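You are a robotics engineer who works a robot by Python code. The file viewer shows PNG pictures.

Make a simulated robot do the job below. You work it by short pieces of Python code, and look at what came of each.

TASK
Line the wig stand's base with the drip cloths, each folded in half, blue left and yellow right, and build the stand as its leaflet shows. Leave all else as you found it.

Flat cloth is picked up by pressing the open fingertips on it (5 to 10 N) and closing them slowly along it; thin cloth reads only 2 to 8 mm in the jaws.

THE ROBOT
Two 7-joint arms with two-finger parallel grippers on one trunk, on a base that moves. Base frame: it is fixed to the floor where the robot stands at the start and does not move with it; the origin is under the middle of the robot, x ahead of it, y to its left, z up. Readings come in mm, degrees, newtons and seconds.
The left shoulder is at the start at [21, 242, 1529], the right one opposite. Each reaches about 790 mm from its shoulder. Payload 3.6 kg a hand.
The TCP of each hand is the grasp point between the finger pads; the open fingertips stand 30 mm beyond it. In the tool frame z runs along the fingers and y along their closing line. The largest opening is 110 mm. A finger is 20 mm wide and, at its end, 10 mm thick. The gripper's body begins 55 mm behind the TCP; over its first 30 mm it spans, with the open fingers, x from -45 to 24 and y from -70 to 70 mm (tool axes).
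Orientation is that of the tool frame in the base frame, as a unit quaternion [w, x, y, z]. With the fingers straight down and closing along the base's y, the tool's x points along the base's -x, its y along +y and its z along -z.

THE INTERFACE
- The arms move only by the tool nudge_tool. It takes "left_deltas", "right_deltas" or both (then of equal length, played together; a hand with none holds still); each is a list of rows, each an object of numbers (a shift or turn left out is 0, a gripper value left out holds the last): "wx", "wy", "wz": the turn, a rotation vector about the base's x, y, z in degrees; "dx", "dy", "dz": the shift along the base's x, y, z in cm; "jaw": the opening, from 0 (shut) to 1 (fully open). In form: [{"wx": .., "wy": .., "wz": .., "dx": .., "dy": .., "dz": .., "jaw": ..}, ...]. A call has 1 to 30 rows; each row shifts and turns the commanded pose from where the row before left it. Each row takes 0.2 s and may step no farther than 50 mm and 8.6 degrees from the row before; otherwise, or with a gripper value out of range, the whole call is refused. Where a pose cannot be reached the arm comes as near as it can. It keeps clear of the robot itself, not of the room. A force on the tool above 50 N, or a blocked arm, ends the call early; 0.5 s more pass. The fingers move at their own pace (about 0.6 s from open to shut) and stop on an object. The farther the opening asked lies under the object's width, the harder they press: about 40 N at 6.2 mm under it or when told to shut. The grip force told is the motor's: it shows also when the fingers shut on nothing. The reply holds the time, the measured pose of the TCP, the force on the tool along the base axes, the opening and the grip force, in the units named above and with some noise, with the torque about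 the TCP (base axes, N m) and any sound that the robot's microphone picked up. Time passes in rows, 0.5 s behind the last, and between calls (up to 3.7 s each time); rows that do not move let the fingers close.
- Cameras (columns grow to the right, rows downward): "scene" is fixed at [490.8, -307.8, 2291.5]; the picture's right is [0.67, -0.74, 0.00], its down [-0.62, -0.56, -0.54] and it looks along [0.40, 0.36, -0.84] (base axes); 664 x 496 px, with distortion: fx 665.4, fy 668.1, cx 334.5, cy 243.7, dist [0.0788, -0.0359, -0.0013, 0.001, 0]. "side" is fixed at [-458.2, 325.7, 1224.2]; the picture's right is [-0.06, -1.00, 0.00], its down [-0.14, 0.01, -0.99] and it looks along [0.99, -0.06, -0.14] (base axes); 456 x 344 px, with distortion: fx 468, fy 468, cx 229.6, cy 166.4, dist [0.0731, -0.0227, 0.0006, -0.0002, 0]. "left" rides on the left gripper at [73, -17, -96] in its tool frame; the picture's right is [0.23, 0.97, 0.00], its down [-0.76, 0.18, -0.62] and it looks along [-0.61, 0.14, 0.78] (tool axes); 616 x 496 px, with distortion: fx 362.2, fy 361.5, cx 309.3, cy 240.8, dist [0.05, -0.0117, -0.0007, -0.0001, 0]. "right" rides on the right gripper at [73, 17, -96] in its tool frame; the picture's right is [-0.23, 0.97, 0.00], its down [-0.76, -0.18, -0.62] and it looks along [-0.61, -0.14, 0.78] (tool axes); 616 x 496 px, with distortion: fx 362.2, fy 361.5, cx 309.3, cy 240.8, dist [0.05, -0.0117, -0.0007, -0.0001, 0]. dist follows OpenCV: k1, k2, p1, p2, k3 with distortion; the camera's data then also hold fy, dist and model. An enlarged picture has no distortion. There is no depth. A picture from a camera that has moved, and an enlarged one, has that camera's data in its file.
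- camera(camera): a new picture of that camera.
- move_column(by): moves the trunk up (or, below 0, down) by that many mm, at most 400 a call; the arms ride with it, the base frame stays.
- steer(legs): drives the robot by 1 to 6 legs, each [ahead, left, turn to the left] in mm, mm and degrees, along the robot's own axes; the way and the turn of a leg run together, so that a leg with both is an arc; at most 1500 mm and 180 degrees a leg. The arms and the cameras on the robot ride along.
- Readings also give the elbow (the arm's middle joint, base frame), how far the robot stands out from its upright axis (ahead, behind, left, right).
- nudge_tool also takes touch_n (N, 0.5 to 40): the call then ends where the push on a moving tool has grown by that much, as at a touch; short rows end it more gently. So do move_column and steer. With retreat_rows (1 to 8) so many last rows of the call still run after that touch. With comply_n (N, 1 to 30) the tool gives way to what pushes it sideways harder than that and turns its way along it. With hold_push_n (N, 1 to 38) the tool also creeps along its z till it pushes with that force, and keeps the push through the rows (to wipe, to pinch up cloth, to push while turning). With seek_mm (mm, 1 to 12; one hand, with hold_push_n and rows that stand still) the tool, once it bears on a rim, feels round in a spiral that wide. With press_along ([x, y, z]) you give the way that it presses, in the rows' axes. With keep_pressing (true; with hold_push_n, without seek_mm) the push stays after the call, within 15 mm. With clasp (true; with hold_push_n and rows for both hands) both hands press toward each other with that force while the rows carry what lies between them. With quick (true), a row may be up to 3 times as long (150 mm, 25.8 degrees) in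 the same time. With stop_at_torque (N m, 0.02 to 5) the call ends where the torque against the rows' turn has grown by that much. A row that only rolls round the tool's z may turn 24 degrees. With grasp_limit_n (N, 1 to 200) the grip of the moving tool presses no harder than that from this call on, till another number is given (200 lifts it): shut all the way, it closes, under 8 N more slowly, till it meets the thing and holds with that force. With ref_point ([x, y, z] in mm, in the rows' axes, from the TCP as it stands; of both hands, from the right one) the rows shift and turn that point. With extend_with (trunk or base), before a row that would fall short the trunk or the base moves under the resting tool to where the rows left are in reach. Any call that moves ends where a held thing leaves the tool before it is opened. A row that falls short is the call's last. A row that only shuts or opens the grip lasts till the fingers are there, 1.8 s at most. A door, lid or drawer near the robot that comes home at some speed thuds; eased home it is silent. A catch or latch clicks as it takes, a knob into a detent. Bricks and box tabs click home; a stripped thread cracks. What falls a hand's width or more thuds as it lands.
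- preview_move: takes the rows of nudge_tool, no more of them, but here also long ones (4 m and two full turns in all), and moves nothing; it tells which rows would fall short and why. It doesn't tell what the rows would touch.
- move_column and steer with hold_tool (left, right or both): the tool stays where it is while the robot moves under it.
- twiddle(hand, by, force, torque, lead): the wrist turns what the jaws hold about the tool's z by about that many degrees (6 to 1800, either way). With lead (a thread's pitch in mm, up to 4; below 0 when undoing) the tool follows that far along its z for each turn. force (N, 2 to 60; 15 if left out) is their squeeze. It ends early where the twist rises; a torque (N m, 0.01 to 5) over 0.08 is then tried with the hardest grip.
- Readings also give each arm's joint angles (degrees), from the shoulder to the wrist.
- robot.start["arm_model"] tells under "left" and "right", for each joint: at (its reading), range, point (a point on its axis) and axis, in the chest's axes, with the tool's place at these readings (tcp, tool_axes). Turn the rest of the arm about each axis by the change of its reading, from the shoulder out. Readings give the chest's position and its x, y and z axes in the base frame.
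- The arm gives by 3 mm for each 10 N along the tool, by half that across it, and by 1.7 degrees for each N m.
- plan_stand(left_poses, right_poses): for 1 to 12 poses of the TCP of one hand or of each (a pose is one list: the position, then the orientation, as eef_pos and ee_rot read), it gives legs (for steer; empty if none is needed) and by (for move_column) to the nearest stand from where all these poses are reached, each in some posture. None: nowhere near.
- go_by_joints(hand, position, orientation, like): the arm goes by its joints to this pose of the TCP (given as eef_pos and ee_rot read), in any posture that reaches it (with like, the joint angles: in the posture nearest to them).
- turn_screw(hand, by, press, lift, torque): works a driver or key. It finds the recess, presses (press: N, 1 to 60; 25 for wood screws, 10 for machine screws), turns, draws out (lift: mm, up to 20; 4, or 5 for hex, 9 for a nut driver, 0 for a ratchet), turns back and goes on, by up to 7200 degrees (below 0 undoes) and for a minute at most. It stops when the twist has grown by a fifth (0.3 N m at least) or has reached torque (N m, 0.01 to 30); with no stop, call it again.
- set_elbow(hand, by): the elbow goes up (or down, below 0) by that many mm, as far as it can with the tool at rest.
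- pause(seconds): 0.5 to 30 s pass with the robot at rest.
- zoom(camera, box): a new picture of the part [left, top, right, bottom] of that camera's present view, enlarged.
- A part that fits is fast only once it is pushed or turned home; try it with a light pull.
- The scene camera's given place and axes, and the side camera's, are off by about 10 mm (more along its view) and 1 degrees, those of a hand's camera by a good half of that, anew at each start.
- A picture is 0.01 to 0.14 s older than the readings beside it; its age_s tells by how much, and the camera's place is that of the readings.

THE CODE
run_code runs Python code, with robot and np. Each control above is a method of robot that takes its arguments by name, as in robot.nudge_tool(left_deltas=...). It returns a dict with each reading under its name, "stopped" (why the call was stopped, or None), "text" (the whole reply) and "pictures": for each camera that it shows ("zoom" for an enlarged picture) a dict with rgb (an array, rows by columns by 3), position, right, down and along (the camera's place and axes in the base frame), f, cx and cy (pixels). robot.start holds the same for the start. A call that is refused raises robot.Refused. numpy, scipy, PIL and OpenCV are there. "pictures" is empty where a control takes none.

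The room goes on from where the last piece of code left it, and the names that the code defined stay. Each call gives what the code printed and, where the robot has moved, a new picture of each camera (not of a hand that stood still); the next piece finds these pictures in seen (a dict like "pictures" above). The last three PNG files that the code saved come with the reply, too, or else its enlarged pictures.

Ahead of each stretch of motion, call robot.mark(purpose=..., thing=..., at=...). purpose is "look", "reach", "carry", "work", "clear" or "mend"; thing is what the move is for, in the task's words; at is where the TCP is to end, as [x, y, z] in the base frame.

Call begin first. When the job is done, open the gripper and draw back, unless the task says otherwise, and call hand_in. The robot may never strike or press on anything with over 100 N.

Request:
begin()

```text
The code runs in /workdir/runs/start0.
t: 0.0
left_eef_pos: [517.0, 218.3, 1129.1]
left_ee_rot: [0.0, -0.013, 1.0, 0.0]
left_wrist_force: [0.3, -1.5, 0.7]
left_moment: [-0.01, 0.0, 0.0]
left_width: 110.2
left_gripper_force: 0.1
left_joint angles: [36.1, -1.9, -1.8, 64.8, 43.8, -125.7, 48.2]
left_elbow: [230.1, 231.5, 1294.9]
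right_eef_pos: [361.9, -241.1, 1070.8]
right_ee_rot: [-0.001, 0.0, 1.0, 0.0]
right_wrist_force: [0.4, 0.5, -0.3]
right_moment: [0.0, -0.03, -0.05]
right_width: 109.7
right_gripper_force: 0.2
right_joint angles: [5.0, -5.3, 4.8, 99.4, 126.9, 130.5, 126.9]
right_elbow: [75.7, -218.7, 1222.7]
trunk travel left (down, up): [-643.0, 121.0]
robot x, y, heading: [0.6, -0.8, -0.2]
stands out: [576.0, 308.0, 297.0, 312.0]
chest position: [1.8, -0.2, 1529.1]
chest axes: [[1.0, 0.0, -0.0038], [0.0, 1.0, 0.0], [0.0038, 0.0, 1.0]]
at 0 s; pictures: scene, right, left, side
```

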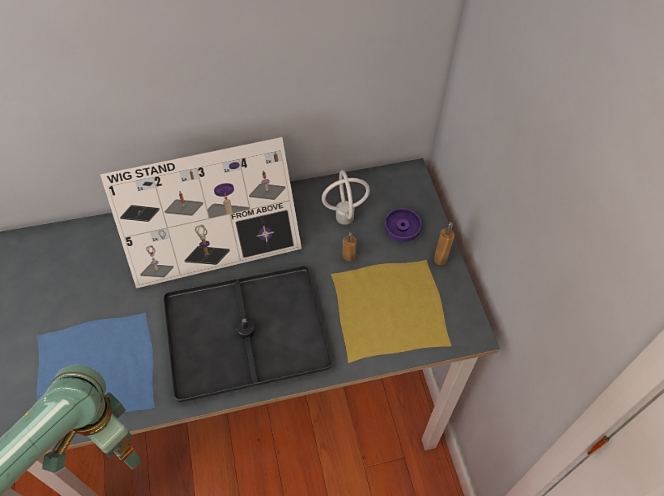

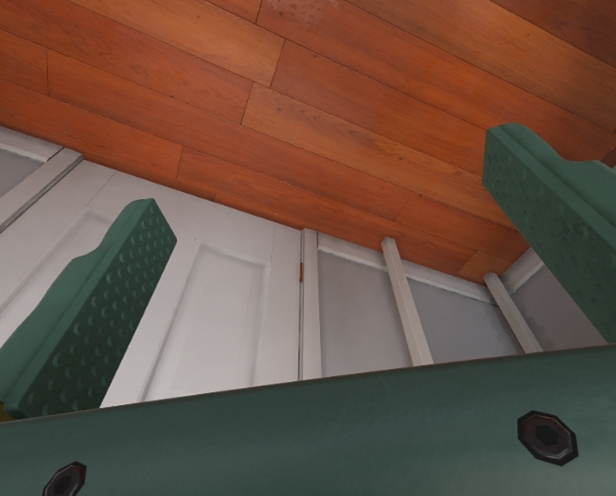

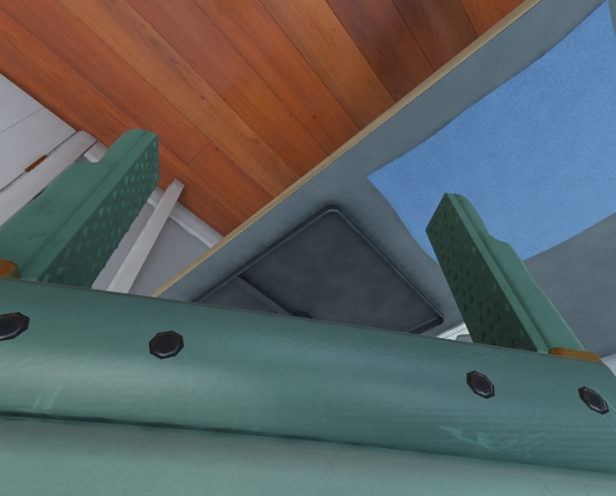

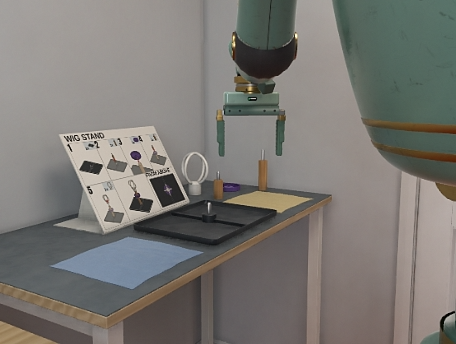

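```python
from PIL import Image
def Z(cam, box, name):
    r = robot.zoom(camera=cam, box=box)
    p = r["pictures"]["zoom"]
    Image.fromarray(p["rgb"]).save(name)
    return p
z1=Z("scene",[90,130,310,295],"z1.png")
z2=Z("scene",[310,155,470,275],"z2.png")
z3=Z("side",[50,115,200,240],"z3.png")
print(z1["rgb"].shape, {k:v for k,v in z1.items() if k!="rgb"})
print(robot.start.keys()); print(robot.start["arm_model"])
```

```text
(498, 664, 3) {'position': array([ 490.8, -307.8, 2291.5]), 'right': array([ 0.6686, -0.7436,  0.    ]), 'down': array([-0.6244, -0.5615, -0.543 ]), 'along': array([ 0.4038,  0.363 , -0.8398]), 'f': 2020.0, 'cx': 736.9, 'cy': 342.8, 'age_s': 0.069}
dict_keys(['stopped', 'text', 't', 'left_eef_pos', 'left_ee_rot', 'left_wrist_force', 'left_moment', 'left_width', 'left_gripper_force', 'left_joint angles', 'left_elbow', 'right_eef_pos', 'right_ee_rot', 'right_wrist_force', 'right_moment', 'right_width', 'right_gripper_force', 'right_joint angles', 'right_elbow', 'trunk travel left (down, up)', 'robot x, y, heading', 'stands out', 'chest position', 'chest axes', 'pictures', 'arm_model'])
{'left': {'at': [36.15, -1.87, -1.77, 64.79, 43.78, -125.67, 48.18], 'range': [[-66.0, 170.0], [-23.0, 147.0], [-147.0, 147.0], [2.0, 144.0], [-164.0, 164.0], [-164.0, 164.0], [-172.0, 172.0]], 'point': [[19.5, 173.7, 0.3], [19.5, 241.7, 0.3], [74.7, 238.7, -75.3], [227.0, 230.6, -234.3], [322.9, 226.3, -245.3], [515.0, 218.1, -208.0], [515.2, 218.1, -263.0]], 'axis': [[0.0, -1.0, 0.0], [0.8073, 0.0, 0.5902], [-0.5899, 0.0326, 0.8068], [-0.0442, -0.999, 0.0081], [-0.9808, 0.0418, -0.1907], [-0.6321, -0.5939, 0.4978], [-0.0037, -0.0001, 1.0]], 'slides': [False, False, False, False, False, False, False], 'tcp': [515.7, 218.1, -398.0], 'tool_axes': [[-0.9997, -0.0258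, -0.0037], [-0.0258, 0.9997, 0.0], [0.0037, 0.0001, -1.0]]}, 'right': {'at': [4.99, -5.25, 4.84, 99.36, 126.93, 130.47, 126.9], 'range': [[-66.0, 170.0], [-23.0, 147.0], [-147.0, 147.0], [2.0, 144.0], [-164.0, 164.0], [-164.0, 164.0], [-172.0, 172.0]], 'point': [[19.5, -173.7, 0.3], [19.5, -241.7, 0.3], [27.6, -233.1, -92.6], [75.5, -215.6, -306.9], [171.8, -222.4, -313.0], [360.9, -241.6, -266.1], [361.1, -241.5, -321.1]], 'axis': [[0.0, -1.0, 0.0], [-0.9962, 0.0, -0.0873], [0.087, 0.0915, -0.992], [-0.0762, -0.9922, -0.0982], [0.9659, -0.0979, 0.2396], [0.694, 0.5203, -0.4977], [0.0033, 0.0005, -1.0]], 'slides': [False, False, False, False, False, False, False], 'tcp': [361.6, -241.5, -456.1], 'tool_axes': [[-1.0, -0.0002, -0.0032], [-0.0002, 1.0, 0.0005], [0.0033, 0.0005, -1.0]]}}
at 0 s; pictures: z1.png, z2.png, z3.png
```

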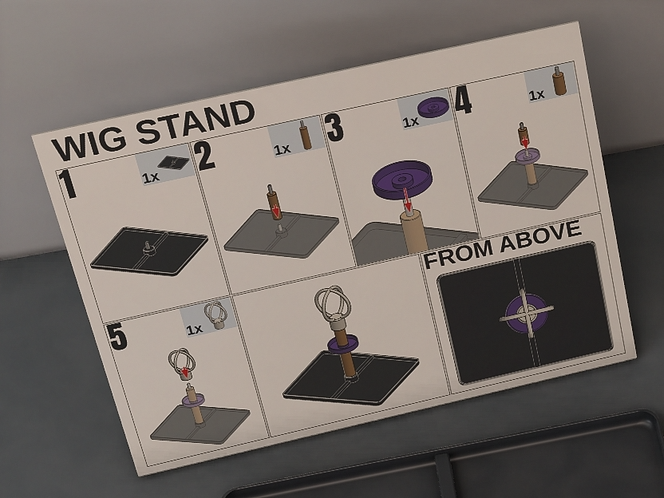

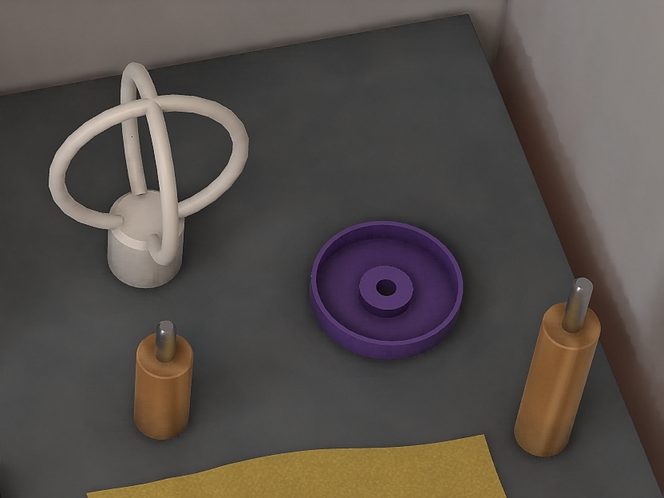

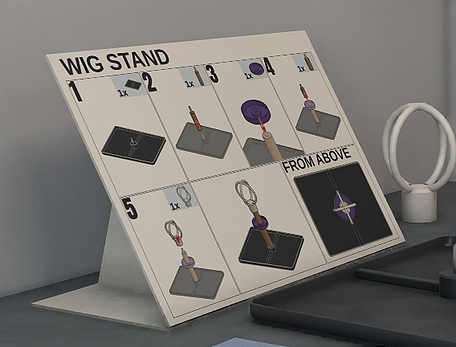

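```python
z1=Z("scene",[150,155,245,225],"z1.png")
z2=Z("scene",[215,140,305,210],"z2.png")
z3=Z("scene",[175,195,300,285],"z3.png")
```

```text
at 0 s; pictures: z1.png, z2.png, z3.png
```

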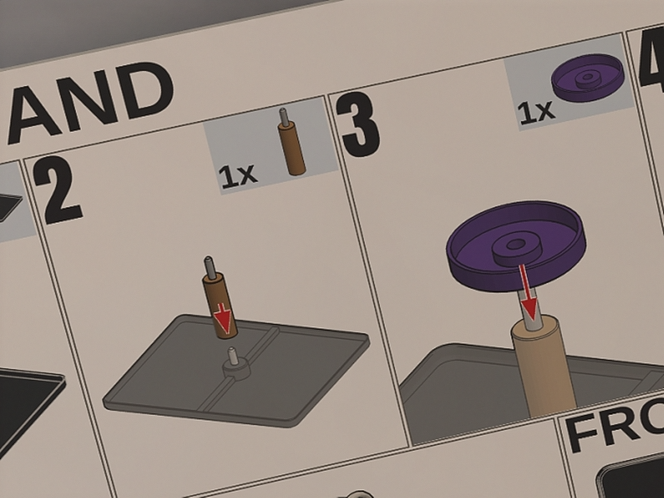

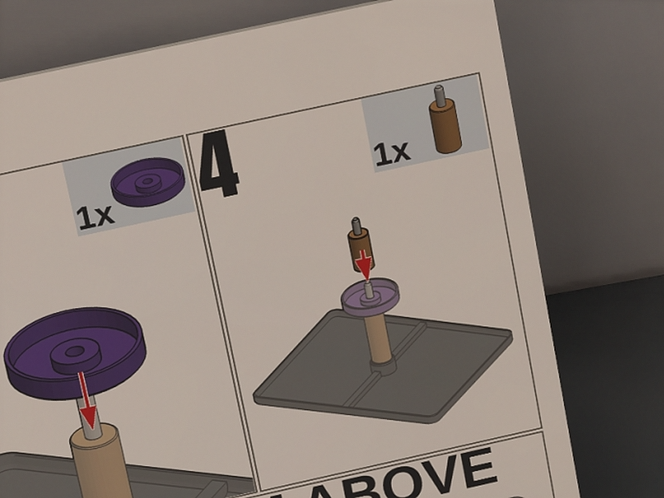

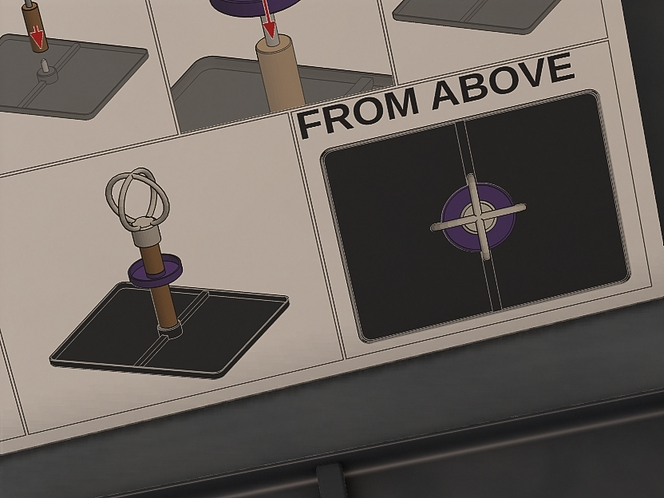

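```python
z1=Z("scene",[150,255,350,410],"z1.png")
z2=Z("side",[125,180,290,255],"z2.png")
z3=Z("side",[170,135,290,225],"z3.png")
for z in (z1,z2,z3): print(z["rgb"].shape, {k:v for k,v in z.items() if k!="rgb"})
print({k:(v if k!="rgb" else v.shape) for k,v in robot.start["pictures"]["scene"].items()})
```

```text
(498, 664, 3) {'position': array([ 490.8, -307.8, 2291.5]), 'right': array([ 0.6686, -0.7436,  0.    ]), 'down': array([-0.6244, -0.5615, -0.543 ]), 'along': array([ 0.4038,  0.363 , -0.8398]), 'f': 2154.7, 'cx': 604.0, 'cy': -36.4, 'age_s': 0.069}
(347, 456, 3) {'position': array([-458.2,  325.7, 1224.2]), 'right': array([-0.0625, -0.998 ,  0.    ]), 'down': array([-0.1434,  0.009 , -0.9896]), 'along': array([ 0.9877, -0.0619, -0.1437]), 'f': 1297.1, 'cx': 288.6, 'cy': 32.2, 'age_s': 0.099}
(347, 456, 3) {'position': array([-458.2,  325.7, 1224.2]), 'right': array([-0.0625, -0.998 ,  0.    ]), 'down': array([-0.1434,  0.009 , -0.9896]), 'along': array([ 0.9877, -0.0619, -0.1437]), 'f': 1779.8, 'cx': 226.4, 'cy': 121.8, 'age_s': 0.099}
{'position': array([ 490.8, -307.8, 2291.5]), 'right': array([ 0.6686, -0.7436,  0.    ]), 'down': array([-0.6244, -0.5615, -0.543 ]), 'along': array([ 0.4038,  0.363 , -0.8398]), 'f': 665.4, 'cx': 334.5, 'cy': 243.7, 'fy': 668.1, 'dist': array([ 0.0788, -0.0359, -0.0013,  0.001 ,  0.    ]), 'model': 'radial', 'age_s': 0.069, 'rgb': (496, 664, 3)}
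at 0 s; pictures: z1.png, z2.png, z3.png
```

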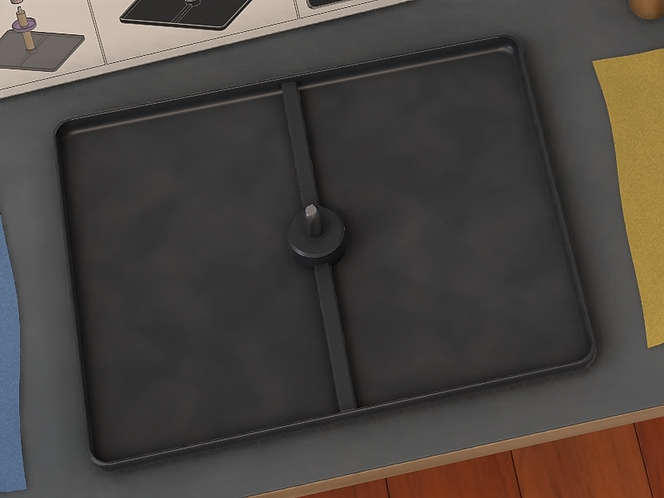

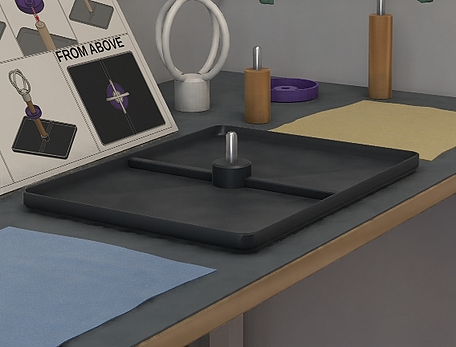

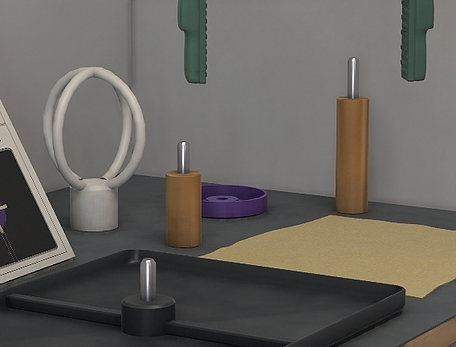

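```python
import cv2
np.set_printoptions(precision=1, suppress=True, linewidth=150)
def ray(p,u,v):
    if 'dist' in p and p['dist'] is not None:
        K=np.array([[p['f'],0,p['cx']],[0,p.get('fy',p['f']),p['cy']],[0,0,1.]])
        x,y=cv2.undistortPoints(np.array([[[u,v]]],float),K,np.array(p['dist'],float))[0,0]
    else:
        x=(u-p['cx'])/p['f']; y=(v-p['cy'])/p['f']
    d=np.array(p['right'])*x+np.array(p['down'])*y+np.array(p['along'])
    return np.array(p['position'],float), d/np.linalg.norm(d)
def proj(p,X):
    X=np.atleast_2d(np.array(X,float))-np.array(p['position'])
    R=np.array([p['right'],p['down'],p['along']]); c=X@R.T
    if 'dist' in p and p['dist'] is not None:
        K=np.array([[p['f'],0,p['cx']],[0,p.get('fy',p['f']),p['cy']],[0,0,1.]])
        return cv2.projectPoints(c,np.zeros(3),np.zeros(3),K,np.array(p['dist'],float))[0][:,0]
    return np.stack([c[:,0]/c[:,2]*p['f']+p['cx'],c[:,1]/c[:,2]*p['f']+p['cy']],1)
def onz(p,u,v,z):
    o,d=ray(p,u,v); return o+d*(z-o[2])/d[2]
def tri(*obs):
    A=np.zeros((3,3));b=np.zeros(3);rs=[]
    for p,u,v in obs:
        o,d=ray(p,u,v);M=np.eye(3)-np.outer(d,d);A+=M;b+=M@o;rs.append((o,M))
    X=np.linalg.solve(A,b)
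    return X,[round(float(np.linalg.norm(M@(X-o))),1) for o,M in rs]
S0=robot.start['pictures']
zt=z1; zs=z2; zs2=z3
zp=Z("scene",[310,155,470,275],"z2.png")
print('base pin top',tri((zt,311,208),(zs,231,133)), tri((zt,311,208),(zs2,148,260)))
print('short pin top',tri((zp,166,324),(zs2,183,142)))
print('long pin top',tri((zp,583,281),(zs2,353,58)))
print('head top',tri((zp,150,101),(zs2,90,68)))
print('yellow front-left corner',tri((zt,648,348),(zs,433,160)))
print('yellow back-right corner',tri((zp,484,435),(zs2,330,215)))
print('blue front right',tri((zt,25,489),(zs,217,269)),tri((zt,25,489),(zs,217,269),(S0['left'],367,177)))
print('table corner',tri((S0['scene'],498,348),(S0['side'],331.5,195)))
```

```text
base pin top (array([857.8, 301. , 926.7]), [2.3, 2.3]) (array([857.7, 300.7, 926.9]), [2.1, 2.1])
short pin top (array([1175.9,  260.9,  966.4]), [3.2, 3.2])
long pin top (array([1320.9,   82.3, 1027.8]), [3.9, 3.9])
head top (array([1256.2,  346.4, 1026.3]), [4.5, 4.5])
yellow front-left corner (array([956.3,  71. , 870.1]), [3.0, 3.0])
yellow back-right corner (array([1292.8,  107.3,  871.9]), [4.4, 4.4])
blue front right (array([596.4, 318. , 868.7]), [2.3, 2.3]) (array([604.7, 314.4, 869.4]), [8.7, 6.1, 11.7])
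table corner (array([1215.6, -159.5,  869.6]), [3.4, 3.4])
at 0 s; pictures: z2.png
```

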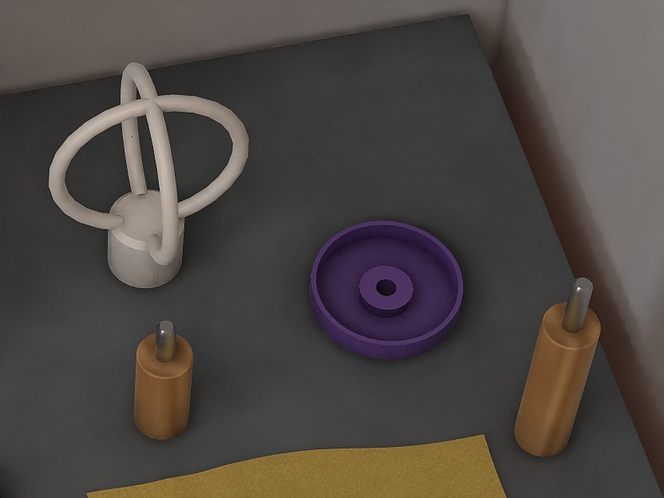

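```python
ZT=870
sc=S0['scene']
A=onz(sc,498,348,ZT); B=onz(sc,134,432,ZT); C=onz(sc,423,158,ZT); D=onz(sc,1,231,ZT)
print(A,B,C,D)
e=(B-A)/np.linalg.norm(B-A); print(e*100, np.degrees(np.arctan2(e[1],e[0]))-90)
e2=(C-A)/np.linalg.norm(C-A); print(e2*100,np.degrees(np.arctan2(e2[1],e2[0])),np.linalg.norm(C-A))
def topview(p,center,ang,half=(500,350),z=ZT,res=1.0,grid=50):
    a=np.radians(ang); F=np.array([np.cos(a),np.sin(a),0]); L=np.array([-np.sin(a),np.cos(a),0])
    W=int(2*half[0]/res);H=int(2*half[1]/res)
    uu,vv=np.meshgrid(np.arange(W),np.arange(H))
    P=np.array([center[0],center[1],z])+(half[0]-uu[...,None]*res)*L+(half[1]-vv[...,None]*res)*F
    X=P.reshape(-1,3)-np.array(p['position']); R=np.array([p['right'],p['down'],p['along']]); c=X@R.T
    x=c[:,0]/c[:,2]; y=c[:,1]/c[:,2]
    if p.get('dist') is not None:
        k1,k2,p1,p2,k3=p['dist']; r2=x*x+y*y; bad=r2>2.0; s=1+k1*r2+k2*r2*r2
        x,y=x*s+2*p1*x*y+p2*(r2+2*x*x), y*s+p1*(r2+2*y*y)+2*p2*x*y
        x[bad]=-100
    x[c[:,2]<=0]=-100
    mu=(x*p['f']+p['cx']).reshape(H,W).astype(np.float32); mv=(y*p.get('fy',p['f'])+p['cy']).reshape(H,W).astype(np.float32)
    im=cv2.remap(p['rgb'],mu,mv,cv2.INTER_CUBIC)
    return im
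ang=np.degrees(np.arctan2(e[1],e[0]))-90
im=topview(sc,[900,330],ang,half=(750,400),res=1.25)
Image.fromarray(im).save('top.png')
zb=Z("scene",[20,295,180,425],"z1.png"); zy=Z("scene",[315,245,475,375],"z3.png")
```

```text
[1213.9 -162.7  870. ] [534.  306.1 870. ] [1546.6  312.6  870. ] [637.  960.3 870. ]
[-82.3  56.8   0. ] 55.41460355745272
[57.4 81.9  0. ] 54.99885886108851 580.1465255730054
at 0 s; pictures: top.png, z1.png, z3.png
```

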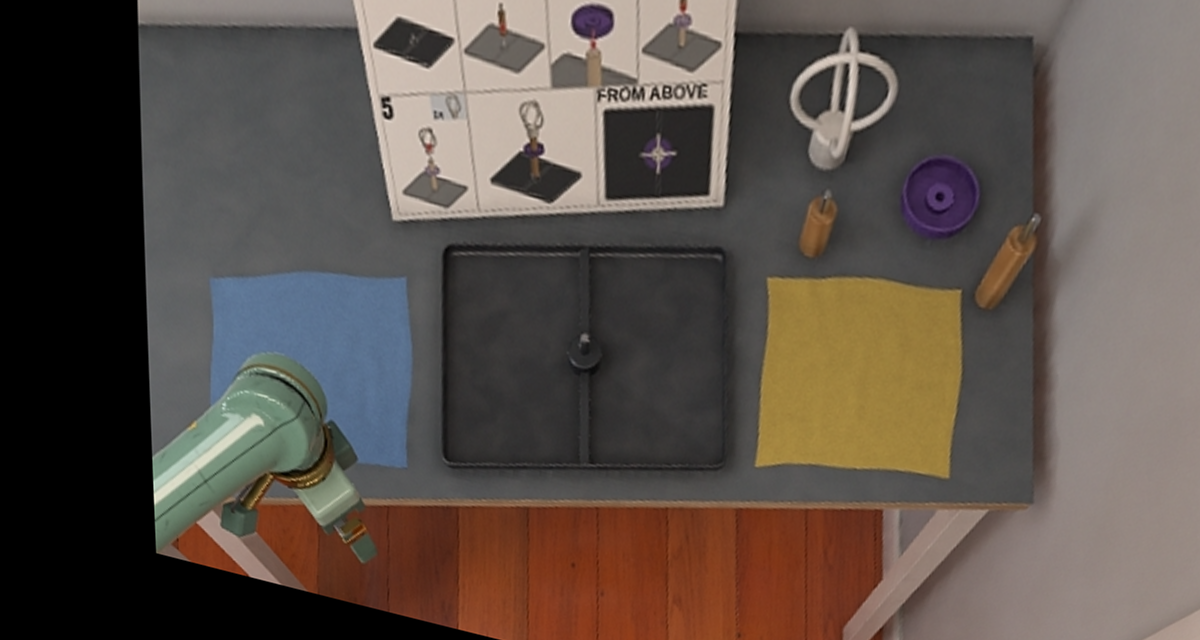

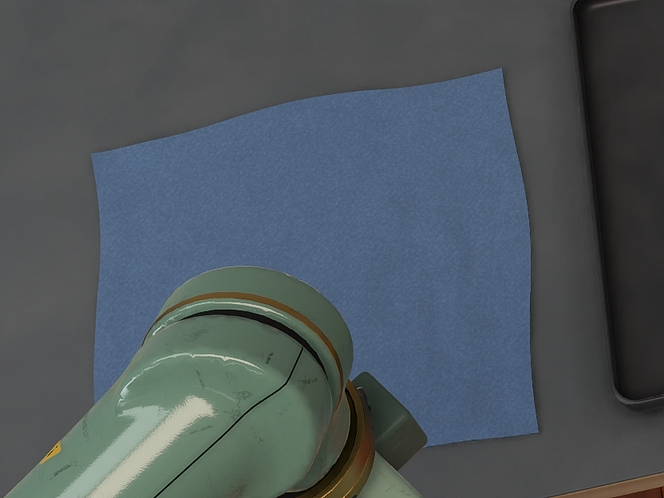

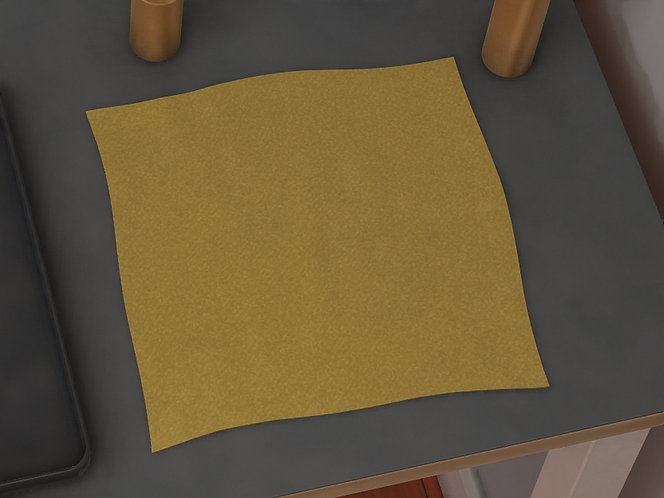

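```python
from scipy.spatial.transform import Rotation as Rot
ANG=55.2; a=np.radians(ANG)
Fv=np.array([np.cos(a),np.sin(a),0]); Lv=np.array([-np.sin(a),np.cos(a),0]); Uv=np.array([0,0,1.])
RT=np.stack([Fv,Lv,Uv],1); O=np.array([858,301,0.])
def T(X): return (np.array(X,float)-O)@RT
def Wd(t): return O+np.array(t,float)@RT.T
print('blue',[T(onz(zb,u,v,ZT)) for u,v in [(91,154),(501,68),(538,432)]], T(onz(S0['side'],131,288,ZT)),T(onz(S0['side'],50,265.5,ZT)),T(onz(S0['side'],203.5,252,ZT)),T(onz(S0['side'],128,237,ZT)))
print('yellow',[T(onz(zy,u,v,ZT)) for u,v in [(86,111),(454,57),(549,386),(152,452)]])
print('tray rim',[T(onz(zt,u,v,ZT+16)) for u,v in [(51,122),(520,32),(600,362),(92,468)]])
print('tray rib',[T(onz(zt,u,v,ZT+12)) for u,v in [(283,83),(297,82),(340,412),(356,409)]])
print('boss',[T(onz(zt,u,v,ZT+27)) for u,v in [(289,234),(345,230)]], T(onz(zt,311,208,927)))
print('table',T(A),T(B),T(C),T(D), T(onz(S0['side'],106,316,ZT)))
print('robot',T([0,0,0]),T([517,218,1129]),T([362,-241,1070]))
for n,X in dict(short=[1175.9,260.9,966.4],long=[1320.9,82.3,1027.8],head=[1256.2,346.4,1026.3]).items(): print(n,T(X))
print('dish',T(onz(zp,386,287,ZT+14)), [T(onz(zp,u,v,ZT+20)) for u,v in [(311,283),(463,287),(385,221),(388,346)]])
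print('wall/floor',[T(onz(sc,u,v,0)) for u,v in [(425,372),(463,495),(432,450)]])
# heights from side zoom
def hz(p,u,v,XY):
    o,d=ray(p,u,v); t=np.dot(np.array(XY[:2])-o[:2],d[:2])/np.dot(d[:2],d[:2]); return o+d*t
for n,XY,pts in [('short',[1175.9,260.9],[(183,142),(183,173),(183,245),(166,200),(201,200),(177.5,160),(189.5,160)]),('long',[1320.9,82.3],[(353,58),(353,98),(352,211),(336,150),(368,150),(348,80),(358.5,80)]),('head',[1256,346],[(90,67),(94,187),(94,229),(70,210),(118,210),(44,125),(144,125)]),('pin',[858,301],[(148,259),(148,302),(121,315),(175,315),(140,280),(156,280)])]:
    P=[hz(zs2,u,v,XY) for u,v in pts]; print(n,[round(q[2],1) for q in P[:-4]], np.linalg.norm(P[-4]-P[-3]), np.linalg.norm(P[-2]-P[-1]))
```

```text
blue [array([ 97.6, 470.2, 870. ]), array([ 99.4, 224.4, 870. ]), array([-138.2,  222.3,  870. ])] [-133.5  467.3  870. ] [ 99.2 463.7 870. ] [-133.4  226.1  870. ] [101.2 226.9 870. ]
yellow [array([ 101. , -227.6,  870. ]), array([  85.8, -469.5,  870. ]), array([-148.9, -455. ,  870. ]), array([-135.3, -212.8,  870. ])]
tray rim [array([132.8, 177. , 886. ]), array([ 129.4, -177.7,  886. ]), array([-144.7, -176.1,  886. ]), array([-140.3,  174.9,  886. ])]
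tray rib [array([128.8,   4.7, 882. ]), array([127.2,  -5.7, 882. ]), array([-137.7,    5.7,  882. ]), array([-138.1,   -5.4,  882. ])]
boss [array([ -3.8,  18.6, 897. ]), array([ -9.9, -20.8, 897. ])] [ -2.6  -0.9 927. ]
table [-177.6 -556.8  870. ] [-180.7  268.9  870. ] [ 402.5 -558.9  870. ] [415.3 557.8 870. ] [-177.7  572.8  870. ]
robot [-736.8  532.8    0. ] [-262.8  232.6 1129. ] [-728.1   98.  1070. ]
short [ 148.5 -283.9  966.4]
long [  84.6 -504.9 1027.8]
head [ 264.5 -301.1 1026.3]
dish [ 193.8 -438.6  884. ] [array([ 203.4, -392.9,  890. ]), array([ 179.1, -482.9,  890. ]), array([ 238.1, -450.4,  890. ]), array([ 148. , -425.8,  890. ])]
wall/floor [array([ 118.8, -578.8,    0. ]), array([-311.6, -570.5,    0. ]), array([-152.1, -517. ,    0. ])]
short [np.float64(967.8), np.float64(938.6), np.float64(870.1)] 32.68152433434911 11.169413460240232
long [np.float64(1029.3), np.float64(988.5), np.float64(871.8)] 32.530192160750474 10.613261798980961
head [np.float64(1029.5), np.float64(911.7), np.float64(869.9)] 46.78335955604743 96.7332585411668
pin [np.float64(928.6), np.float64(895.3)] 40.91336774397908 12.090076747725986
at 0 s; pictures: none, as the robot has not moved
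```

```python
R0=np.diag([-1.,1,-1])
def Rt(yaw=0,roll=0,pitch=0):
    # tool orientation (base frame) from table-frame yaw (about z), roll (about table f), pitch (about table l)
    return RT@Rot.from_euler('x',roll,degrees=True).as_matrix()@Rot.from_euler('y',pitch,degrees=True).as_matrix()@Rot.from_euler('z',yaw,degrees=True).as_matrix()@R0
def q_of(R):
    x,y,z,w=Rot.from_matrix(R).as_quat(); return [w,x,y,z]
def R_of(q): return Rot.from_quat([q[1],q[2],q[3],q[0]]).as_matrix()
def pose(t,R): return [float(v) for v in list(Wd(t))+q_of(R)]
def show_plan(**k):
    r=robot.plan_stand(**k); print(r['text'] if r else None); return r
r=show_plan(left_poses=[pose([72,346,900],Rt()),pose([85,150,1020],Rt()),pose([85,45,910],Rt(roll=35))],
            right_poses=[pose([-108,346,900],Rt()),pose([-95,150,1020],Rt()),pose([-95,45,910],Rt(roll=35))])
print({k:v for k,v in r.items() if k!='text'})
r=show_plan(left_poses=[pose([66,-346,900],Rt()),pose([85,-150,1020],Rt()),pose([85,-45,910],Rt(roll=-35))],
            right_poses=[pose([-114,-336,900],Rt()),pose([-95,-150,1020],Rt()),pose([-95,-45,910],Rt(roll=-35))])
r=show_plan(right_poses=[pose([85,-505,990],Rt(yaw=-90)),pose([194,-439,902],Rt()),pose([264,-301,1020],Rt()),pose([0,0,1280],Rt()),pose([0,0,1000],Rt())])
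print(T(Wd([0,0,0])+Rt(roll=35)[:,2]*100))
```

```text
legs: None
by: None
{'stopped': None, 'legs': None, 'by': None, 'pictures': {}}
legs: None
by: None
legs: [[750.0, 0.0, 0.0], [0.0, 0.0, 60.0]]
by: -300.0
[ -0.   57.4 -81.9]
at 0 s; pictures: scene, side
```

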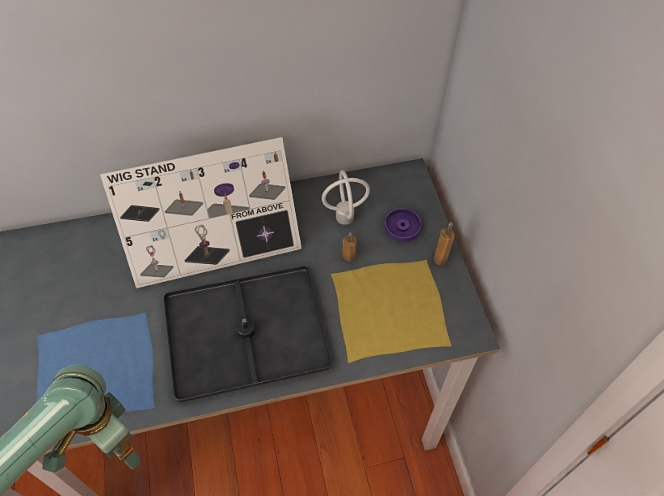

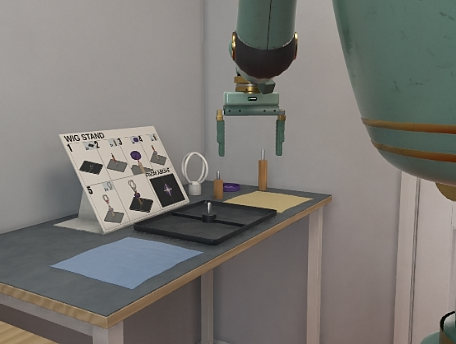

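```python
from scipy.optimize import least_squares
AM=robot.start['arm_model']
def fk(h,q,allpts=False):
    m=AM[h]; R=np.eye(3); t=np.zeros(3); pts=[]; axs=[]
    for i in range(7):
        p=np.array(m['point'][i]); ax=np.array(m['axis'][i]); ax=ax/np.linalg.norm(ax)
        pts.append(R@p+t); axs.append(R@ax)
        th=np.radians(q[i]-m['at'][i]); K=np.array([[0,-ax[2],ax[1]],[ax[2],0,-ax[0]],[-ax[1],ax[0],0]])
        Ri=np.eye(3)+np.sin(th)*K+(1-np.cos(th))*K@K
        t=t+R@(p-Ri@p); R=R@Ri
    P=R@np.array(m['tcp'])+t; Rr=R@np.array(m['tool_axes']).T
    return (P,Rr,pts,axs) if allpts else (P,Rr)
def ik(h,P,R,q0,it=60):
    m=AM[h]; lo,hi=np.array(m['range']).T; q=np.array(q0,float)
    for k in range(it):
        p,r,pts,axs=fk(h,q,True)
        e=np.r_[(P-p)/200,Rot.from_matrix(R@r.T).as_rotvec()]
        if np.linalg.norm(e)<1e-3: break
        J=np.array([np.r_[np.cross(axs[i],p-pts[i])/200,axs[i]] for i in range(7)]).T
        w=np.ones(7)
        for _ in range(2):
            Jw=J*w; dq=w*(Jw.T@np.linalg.solve(Jw@Jw.T+0.003*np.eye(6),e))
            w=np.where(((q<=lo+2.01)&(dq<0))|((q>=hi-2.01)&(dq>0)),0,w)
        dq=np.degrees(dq); dq*=min(1,15/np.abs(dq).max()) if np.abs(dq).max()>0 else 0
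        q=np.clip(q+dq,lo+2,hi-2)
    return q,np.linalg.norm(e)
def stand_T(r):
    if r['legs'] is None: return None
    x,y,h=cur['robot x, y, heading']; 
    for a_,l_,t_ in r['legs']:
        hh=np.radians(h); x+=a_*np.cos(hh)-l_*np.sin(hh); y+=a_*np.sin(hh)+l_*np.cos(hh); h+=t_
    return T([x,y,0])[:2],round(h-ANG,1),r['by']
cur=robot.start
def PS(L=None,R=None):
    k={}
    if L: k['left_poses']=[pose(*x) for x in L]
    if R: k['right_poses']=[pose(*x) for x in R]
    return stand_T(robot.plan_stand(**k))
print(PS([([72,346,900],Rt())],[([-108,346,900],Rt())]))
print(PS([([85,150,1020],Rt())],[([-95,150,1020],Rt())]))
print(PS([([85,45,910],Rt(roll=35))],[([-95,45,910],Rt(roll=35))]))
print(PS([([72,346,900],Rt()),([85,45,910],Rt(roll=35))]))
print(PS(None,[([-108,346,900],Rt()),([-95,45,910],Rt(roll=35))]))
for f in (100,200,300,400,500,700): print(f,PS([([f,346,900],Rt())]))
for z in (900,800,700,600,500,400,300): print(z,PS([(T([450,240,z]),RT.T@Rt())]))
```

```text
(array([-447.6,  640.4]), -55.4, -500.0)
(array([-400.7,  308.3]), -55.4, -400.0)
(array([-358.2,  246.6]), -55.4, -300.0)
(array([-419.9,  204. ]), -55.4, -300.0)
(array([-424.2,  474.4]), -40.4, -500.0)
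100 (array([-528.5,  493.5]), -55.4, -300.0)
200 (array([-424.2,  474.4]), -55.4, -300.0)
300 (array([-424.2,  474.4]), -55.4, -500.0)
400 (array([-273. ,  123.1]), -55.4, -300.0)
500 (array([-253.8,  227.4]), -85.4, -300.0)
700 None
900 (array([-737.2,  531.8]), -55.4, -200.0)
800 (array([-737.2,  531.8]), -55.4, -300.0)
700 (array([-737.2,  531.8]), -55.4, -400.0)
600 (array([-737.2,  531.8]), -55.4, -500.0)
500 (array([-737.2,  531.8]), -55.4, -500.0)
400 (array([-737.2,  531.8]), -55.4, -600.0)
300 (array([-694.6,  470.1]), -55.4, -600.0)
at 0 s; pictures: scene, side
```

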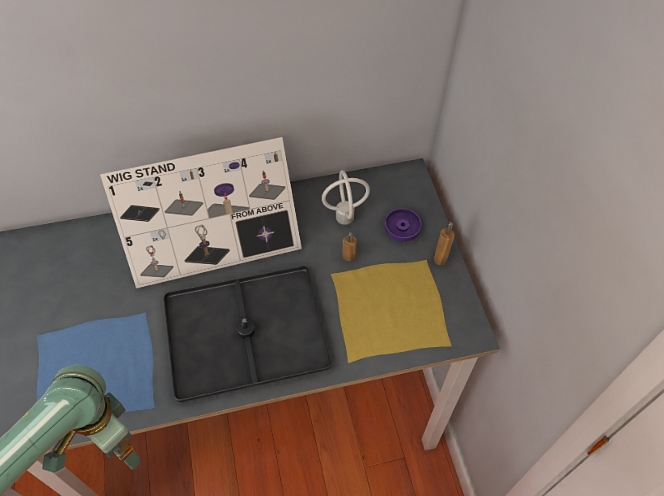

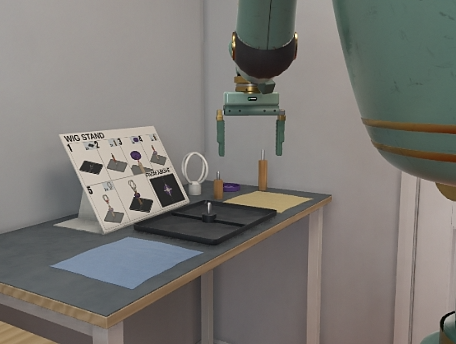

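```python
import itertools, time
def chestT(fc,lc,hd,z):
    return np.array([fc,lc,z]), Rot.from_euler('z',hd,degrees=True).as_matrix()
def path_ok(h,ch,poses,q0=None):
    c,Rc=ch; q=np.array(AM[h]['at'] if q0 is None else q0,float); out=[]; worst=1e9
    lo,hi=np.array(AM[h]['range']).T
    for t,R in poses:
        q,e=ik(h,Rc.T@(np.array(t,float)-c),Rc.T@RT.T@R,q)
        if e>5e-3: return -e,out
        m=np.minimum(q-lo,hi-q); worst=min(worst,m[3],m[5]+10); out.append(q.copy())
    return worst,out
PL=[([72,346,900],Rt()),([85,150,1020],Rt()),([85,45,910],Rt(roll=35))]
PR=[([-108,346,900],Rt()),([-95,150,1020],Rt()),([-95,45,910],Rt(roll=35))]
t0=time.time()
def search(PL,PR,fcs,lcs,hds,zs,n=4):
    for fc in fcs:
        res=[]
        for lc,hd,z in itertools.product(lcs,hds,zs):
            ch=chestT(fc,lc,hd,z)
            a1,o1=path_ok('left',ch,PL) if PL else (999,[])
            if a1<0: continue
            a2,o2=path_ok('right',ch,PR) if PR else (999,[])
            if a2<0: continue
            res.append((round(min(a1,a2),1),fc,lc,hd,z))
        res.sort(reverse=True); print(fc,len(res),res[:n])
search(PL,PR,[-480,-440,-400],[150,200,250,300,350,400],[0,-15,-30,-45],[1230,1330])
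print(time.time()-t0)
```

```text
-480 0 []
-440 0 []
-400 0 []
6.697813034057617
at 0 s; pictures: none, as the robot has not moved
```

```python
for hd,lc in [(0,190),(-20,250),(-40,350)]:
    ch=chestT(-420,lc,hd,1280)
    for h,P in (('left',PL),('right',PR)):
        for t,R in P:
            c,Rc=ch
            q,e=ik(h,Rc.T@(np.array(t,float)-c),Rc.T@RT.T@R,AM[h]['at'],150); print(hd,h,t,q,round(e,3))
# reach map of left arm, tool down
for dz in (-330,-430):
  print('dz',dz)
  for x in range(650,200,-50):
    s=''
    for y in range(600,-301,-50):
        q,e=ik('left',np.array([x,y,dz]),R0,AM['left']['at'],100); s+=' #' if e<5e-3 else ' .'
        if y==0: s+='|'
    print(x,s)
```

```text
0 left [72, 346, 900] [  32.5   -9.9   -2.5   73.2   43.2 -135.1   55.9] 0.0
0 left [85, 150, 1020] [  56.2  -20.8  -26.7   51.6   66.4 -140.5   89.9] 0.0
0 left [85, 45, 910] [  63.4  -21.   -79.    36.5   77.8 -115.8   99.5] 0.582
0 right [-108, 346, 900] [ 22.4 -21.  -50.1  81.9 126.7 147.3 170. ] 0.236
0 right [-95, 150, 1020] [  2.1 -21.  -30.2 123.   64.9 162.  104.9] 0.746
0 right [-95, 45, 910] [  1.4  -8.1   8.2 114.7 140.3 158.9 116. ] 0.0
-20 left [72, 346, 900] [  21.7   -9.4   12.8   94.    46.2 -148.6   66.3] 0.001
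-20 left [85, 150, 1020] [  45.4  -21.    -1.8   71.3   57.3 -162.   101.7] 0.021
-20 left [85, 45, 910] [  68.6  -21.   -85.2   20.    91.  -112.7   99.2] 0.374
-20 right [-108, 346, 900] [ 21.5 -21.  -60.8  82.1 139.7 136.3 170. ] 0.22
-20 right [-95, 150, 1020] [ 12.5 -21.  -32.8 109.1  93.9 162.  115.7] 0.285
-20 right [-95, 45, 910] [ 16.1  -7.9  -2.5  94.1 140.1 159.7 107.4] 0.0
-40 left [72, 346, 900] [  17.3  -12.1   24.4  104.6   44.8 -153.1   75.2] 0.001
-40 left [85, 150, 1020] [  46.2  -21.    15.4   76.9   43.3 -162.   102. ] 0.01
-40 left [85, 45, 910] [  70.2  -14.8  -45.8    8.3   55.8 -115.9  101.4] 0.457
-40 right [-108, 346, 900] [ 29.5 -21.  -71.2  77.4 156.7 128.4 170. ] 0.1
-40 right [-95, 150, 1020] [ 18.  -21.  -26.3  94.3  86.5 162.   90.1] 0.231
-40 right [-95, 45, 910] [ 38.6 -15.   -1.2  56.5 141.7 147.2  97.9] 0.0
dz -330
650  . . . . . . . . . . . . .| . . . . . .
600  . . . . . . # # # # . . .| . . . . . .
550  . . . # # # # # # # # # #| . . . . . .
500  . # # # # # # # # # # # #| # . . . . .
450  # # # # # # # # # # # # #| # # . . . .
400  # # # # # # # . . . . . .| # # # . . .
350  # # # # # # . . . . . . .| . # # . . .
300  # # # # # . . . . . . . .| . . # . . .
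250  # # # # . . . . . . . . .| . . # . . .
dz -430
650  . . . . . . . . . . . . .| . . . . . .
600  . . . . . . . . . . . . .| . . . . . .
550  . . . . # # # # # # # . .| . . . . . .
500  . . # # # # # # # # # # #| . . . . . .
450  . # # # # # # # # # # # #| # . . . . .
400  # # # # # # # # # # # # #| # # . . . .
350  # # # # # # # # # # # # #| # # # . . .
300  # # # # # # # # # # # # #| # # # . . .
250  # # # # # # # # # # # # #| # # # . . .
at 0 s; pictures: none, as the robot has not moved
```

```python
def margin(h,q):
    lo,hi=np.array(AM[h]['range']).T; m=np.minimum(q-lo,hi-q); return min(m[3]-15,m[5])
for z in (1330,1380):
 for hd in (0,-15,-30,-45):
  for fc in (-470,-430,-390):
    line=''
    for name,zz,roll in (('pinch',900,0),('lift',1020,0),('lay+',910,35),('lay-',910,-35)):
        ok=[]
        for dl in range(-500,201,25):
            ch=chestT(fc,0,hd,z)
            a1,_=path_ok('left',ch,[([80,dl,zz],Rt(roll=roll))])
            if a1<0: continue
            a2,_=path_ok('right',ch,[([-100,dl,zz],Rt(roll=roll))])
            if a2>0: ok.append(dl)
        line+=f' {name} '+(f'{min(ok)}..{max(ok)}({len(ok)})' if ok else '-')
    print(z,hd,fc,line)
```

```text
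1330 0 -470  pinch - lift 75..100(2) lay+ - lay- -
1330 0 -430  pinch 0..50(3) lift - lay+ - lay- -100..-50(3)
1330 0 -390  pinch -75..50(6) lift - lay+ 50..100(3) lay- -150..-50(5)
1330 -15 -470  pinch -50..0(3) lift -25..25(3) lay+ - lay- -150..-75(4)
1330 -15 -430  pinch -100..0(5) lift 25..50(2) lay+ 25..25(1) lay- -200..-50(7)
1330 -15 -390  pinch -150..25(8) lift -200..-200(1) lay+ -25..75(5) lay- -250..-75(8)
1330 -30 -470  pinch -150..-75(4) lift -225..-50(6) lay+ - lay- -250..-150(5)
1330 -30 -430  pinch -200..-25(8) lift -250..-25(4) lay+ -75..-75(1) lay- -300..-125(8)
1330 -30 -390  pinch -225..0(10) lift -275..-250(2) lay+ -100..0(5) lay- -325..-75(11)
1330 -45 -470  pinch - lift -300..-175(6) lay+ - lay- -350..-325(2)
1330 -45 -430  pinch -275..-125(7) lift -325..-100(10) lay+ - lay- -375..-200(8)
1330 -45 -390  pinch -300..-50(11) lift -350..-275(4) lay+ -175..-100(4) lay- -400..-150(11)
1380 0 -470  pinch - lift 25..75(3) lay+ - lay- -
1380 0 -430  pinch - lift 0..100(5) lay+ - lay- -25..-25(1)
1380 0 -390  pinch -25..25(3) lift 50..100(3) lay+ - lay- -100..0(5)
1380 -15 -470  pinch - lift -100..25(6) lay+ - lay- -
1380 -15 -430  pinch -75..-25(3) lift -150..50(9) lay+ - lay- -150..-75(4)
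1380 -15 -390  pinch -125..0(6) lift 0..50(3) lay+ 0..25(2) lay- -200..-50(7)
1380 -30 -470  pinch -125..-100(2) lift -200..-50(7) lay+ - lay- -200..-200(1)
1380 -30 -430  pinch -175..-50(6) lift -225..-25(9) lay+ - lay- -250..-150(5)
1380 -30 -390  pinch -200..-25(8) lift -275..0(12) lay+ -75..-50(2) lay- -300..-100(9)
1380 -45 -470  pinch - lift -275..-200(4) lay+ - lay- -
1380 -45 -430  pinch -250..-175(4) lift -300..-100(9) lay+ - lay- -350..-250(5)
1380 -45 -390  pinch -275..-75(9) lift -325..-50(12) lay+ - lay- -375..-175(9)
at 0 s; pictures: none, as the robot has not moved
```

```python
for z,pitch in ((1330,-10),(1300,-15)):
 for hd in (-10,-20,-30):
  for fc in (-470,-430):
    line=''
    for name,zz,roll in (('pinch',900,0),('lift',1010,0),('lay+',920,20),('lay-',920,-20)):
        ok=[]
        for dl in range(-400,201,25):
            ch=chestT(fc,0,hd,z)
            a1,_=path_ok('left',ch,[([75,dl,zz],Rt(roll=roll,pitch=pitch))])
            if a1<0: continue
            a2,_=path_ok('right',ch,[([-100,dl,zz],Rt(roll=roll,pitch=pitch))])
            if a2>0: ok.append(dl)
        line+=f' {name} '+(f'{min(ok)}..{max(ok)}({len(ok)})' if ok else '-')
    print(z,pitch,hd,fc,line)
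def row(dp,rv,jaw=None):
    d=dict(dx=float(dp[0]/10),dy=float(dp[1]/10),dz=float(dp[2]/10),wx=float(rv[0]),wy=float(rv[1]),wz=float(rv[2]))
    if jaw is not None: d['jaw']=float(np.clip(jaw,0,1))
    return d
def now(h): return np.array(cur[h+'_eef_pos'],float),R_of(cur[h+'_ee_rot'])
def emu(ch,t,R):
    c,Rc=ch; C=np.array(cur['chest position']); CR=np.array(cur['chest axes']).T
    return C+CR@Rc.T@(np.array(t,float)-c), CR@Rc.T@RT.T@R
def longrows(h,poses):
    p,R=now(h); out=[]
    for P,Rn in poses:
        out.append(row(P-p,Rot.from_matrix(Rn@R.T).as_rotvec(degrees=True))); p,R=P,Rn
    return out
ch=chestT(-430,0,-25,1330)
for sep in (190,170,150,130):
    r=robot.preview_move(left_deltas=longrows('left',[emu(ch,[-18+sep/2,-90,z],Rt()) for z in (980,900)]),
                     right_deltas=longrows('right',[emu(ch,[-18-sep/2,-90,z],Rt()) for z in (980,900)]))
    print(sep,r['text'])
```

```text
1330 -10 -10 -470  pinch -75..0(4) lift -125..50(8) lay+ -25..25(3) lay- -150..0(7)
1330 -10 -10 -430  pinch -125..0(6) lift -175..75(11) lay+ -75..50(6) lay- -200..25(10)
1330 -10 -20 -470  pinch -125..-25(5) lift -200..0(9) lay+ -75..0(4) lay- -200..-50(7)
1330 -10 -20 -430  pinch -175..0(8) lift -225..25(11) lay+ -125..25(7) lay- -250..-25(10)
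1330 -10 -30 -470  pinch -200..-50(7) lift -250..-25(10) lay+ -125..-25(5) lay- -275..-100(8)
1330 -10 -30 -430  pinch -225..-25(9) lift -275..0(12) lay+ -175..0(8) lay- -300..-50(11)
1300 -15 -10 -470  pinch -100..0(5) lift -150..50(9) lay+ -50..25(4) lay- -175..25(9)
1300 -15 -10 -430  pinch -150..25(8) lift -100..75(8) lay+ -100..25(6) lay- -225..50(12)
1300 -15 -20 -470  pinch -175..-25(7) lift -200..25(10) lay+ -100..0(5) lay- -225..-25(9)
1300 -15 -20 -430  pinch -200..0(9) lift -250..50(13) lay+ -150..25(8) lay- -275..0(12)
1300 -15 -30 -470  pinch -225..-50(8) lift -275..-25(11) lay+ -175..-25(7) lay- -300..-75(10)
1300 -15 -30 -430  pinch -250..-25(10) lift -300..0(13) lay+ -200..0(9) lay- -325..-25(13)
190 every row is in reach
170 every row is in reach
150 every row is in reach
130 every row is in reach
at 0 s; pictures: scene, side
```

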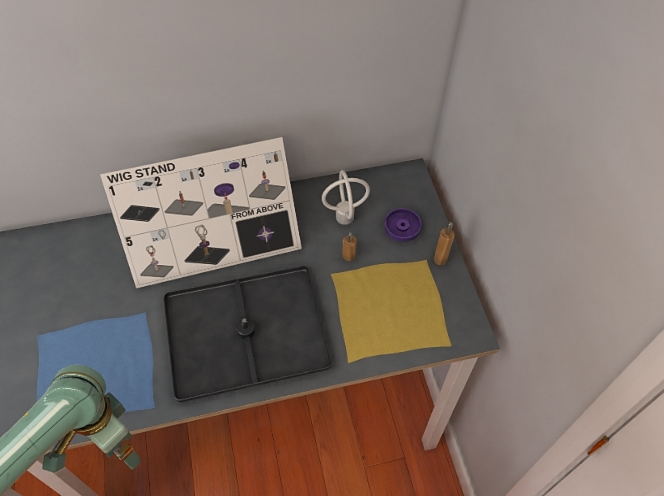

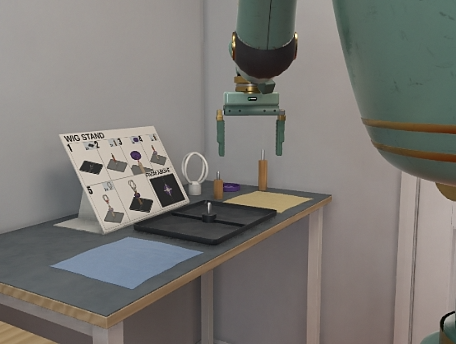

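```python
for sep in (110,80,20):
    r=robot.preview_move(left_deltas=longrows('left',[emu(ch,[-18+sep/2,-90,z],Rt()) for z in (980,900)]),
                     right_deltas=longrows('right',[emu(ch,[-18-sep/2,-90,z],Rt()) for z in (980,900)]))
    print(sep,r['text'])
za=Z("scene",[0,350,190,496],"z1.png"); zc=Z("side",[170,0,370,170],"z2.png"); zd=Z("side",[200,80,310,165],"z3.png")
P,R=now('left')
pts=np.array([P,P+R@[0,55,30],P+R@[0,-55,30],P+R@[73,-17,-96],P+R@[0,0,-190]])
for z,n in ((za,'z1.png'),(zc,'z2.png'),(zd,'z3.png')):
    im=z['rgb'].copy()
    for u,v in proj(z,pts): cv2.circle(im,(int(round(u)),int(round(v))),2,(255,0,0),-1)
    Image.fromarray(im).save(n); print(proj(z,pts), z['f'])
```

```text
110 every row is in reach
80 left hand would fall short: row 1, 2 (row 1: the arm would meet the other arm; short by 15.0 mm and 3.0 degrees; another posture of the arm reaches the last pose; with extend_with the robot looks for a place from which the rows are in reach)
right hand would fall short: row 1, 2 (row 1: the arm would meet the other arm; short by 23.0 mm and 2.0 degrees; another posture of the arm reaches the last pose; with extend_with the robot looks for a place from which the rows are in reach)
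20 left hand would fall short: row 1, 2 (row 1: the arm would meet the other arm; short by 9.0 mm and 1.0 degrees; another posture of the arm reaches the last pose; with extend_with the robot looks for a place from which the rows are in reach)
right hand would fall short: row 1 (row 1: the arm would meet the robot's body; short by 73.0 mm and 6.0 degrees; another posture of the arm reaches the last pose; with extend_with the robot looks for a place from which the rows are in reach)
[[417.6 262.9]
 [365.5 214.5]
 [502.4 349.7]
 [262.7 339.7]
 [303.3 127.7]] 2298.3
[[191.  293.6]
 [137.3 323.3]
 [243.7 322.1]
 [220.2 198.6]
 [192.2 103. ]] 962.6
[[ 214.4  261.5]
 [ 107.8  320.6]
 [ 319.2  318.2]
 [ 272.6   72.6]
 [ 216.9 -117.4]] 1914.0
at 0 s; pictures: scene, side, z1.png, z2.png, z3.png
```

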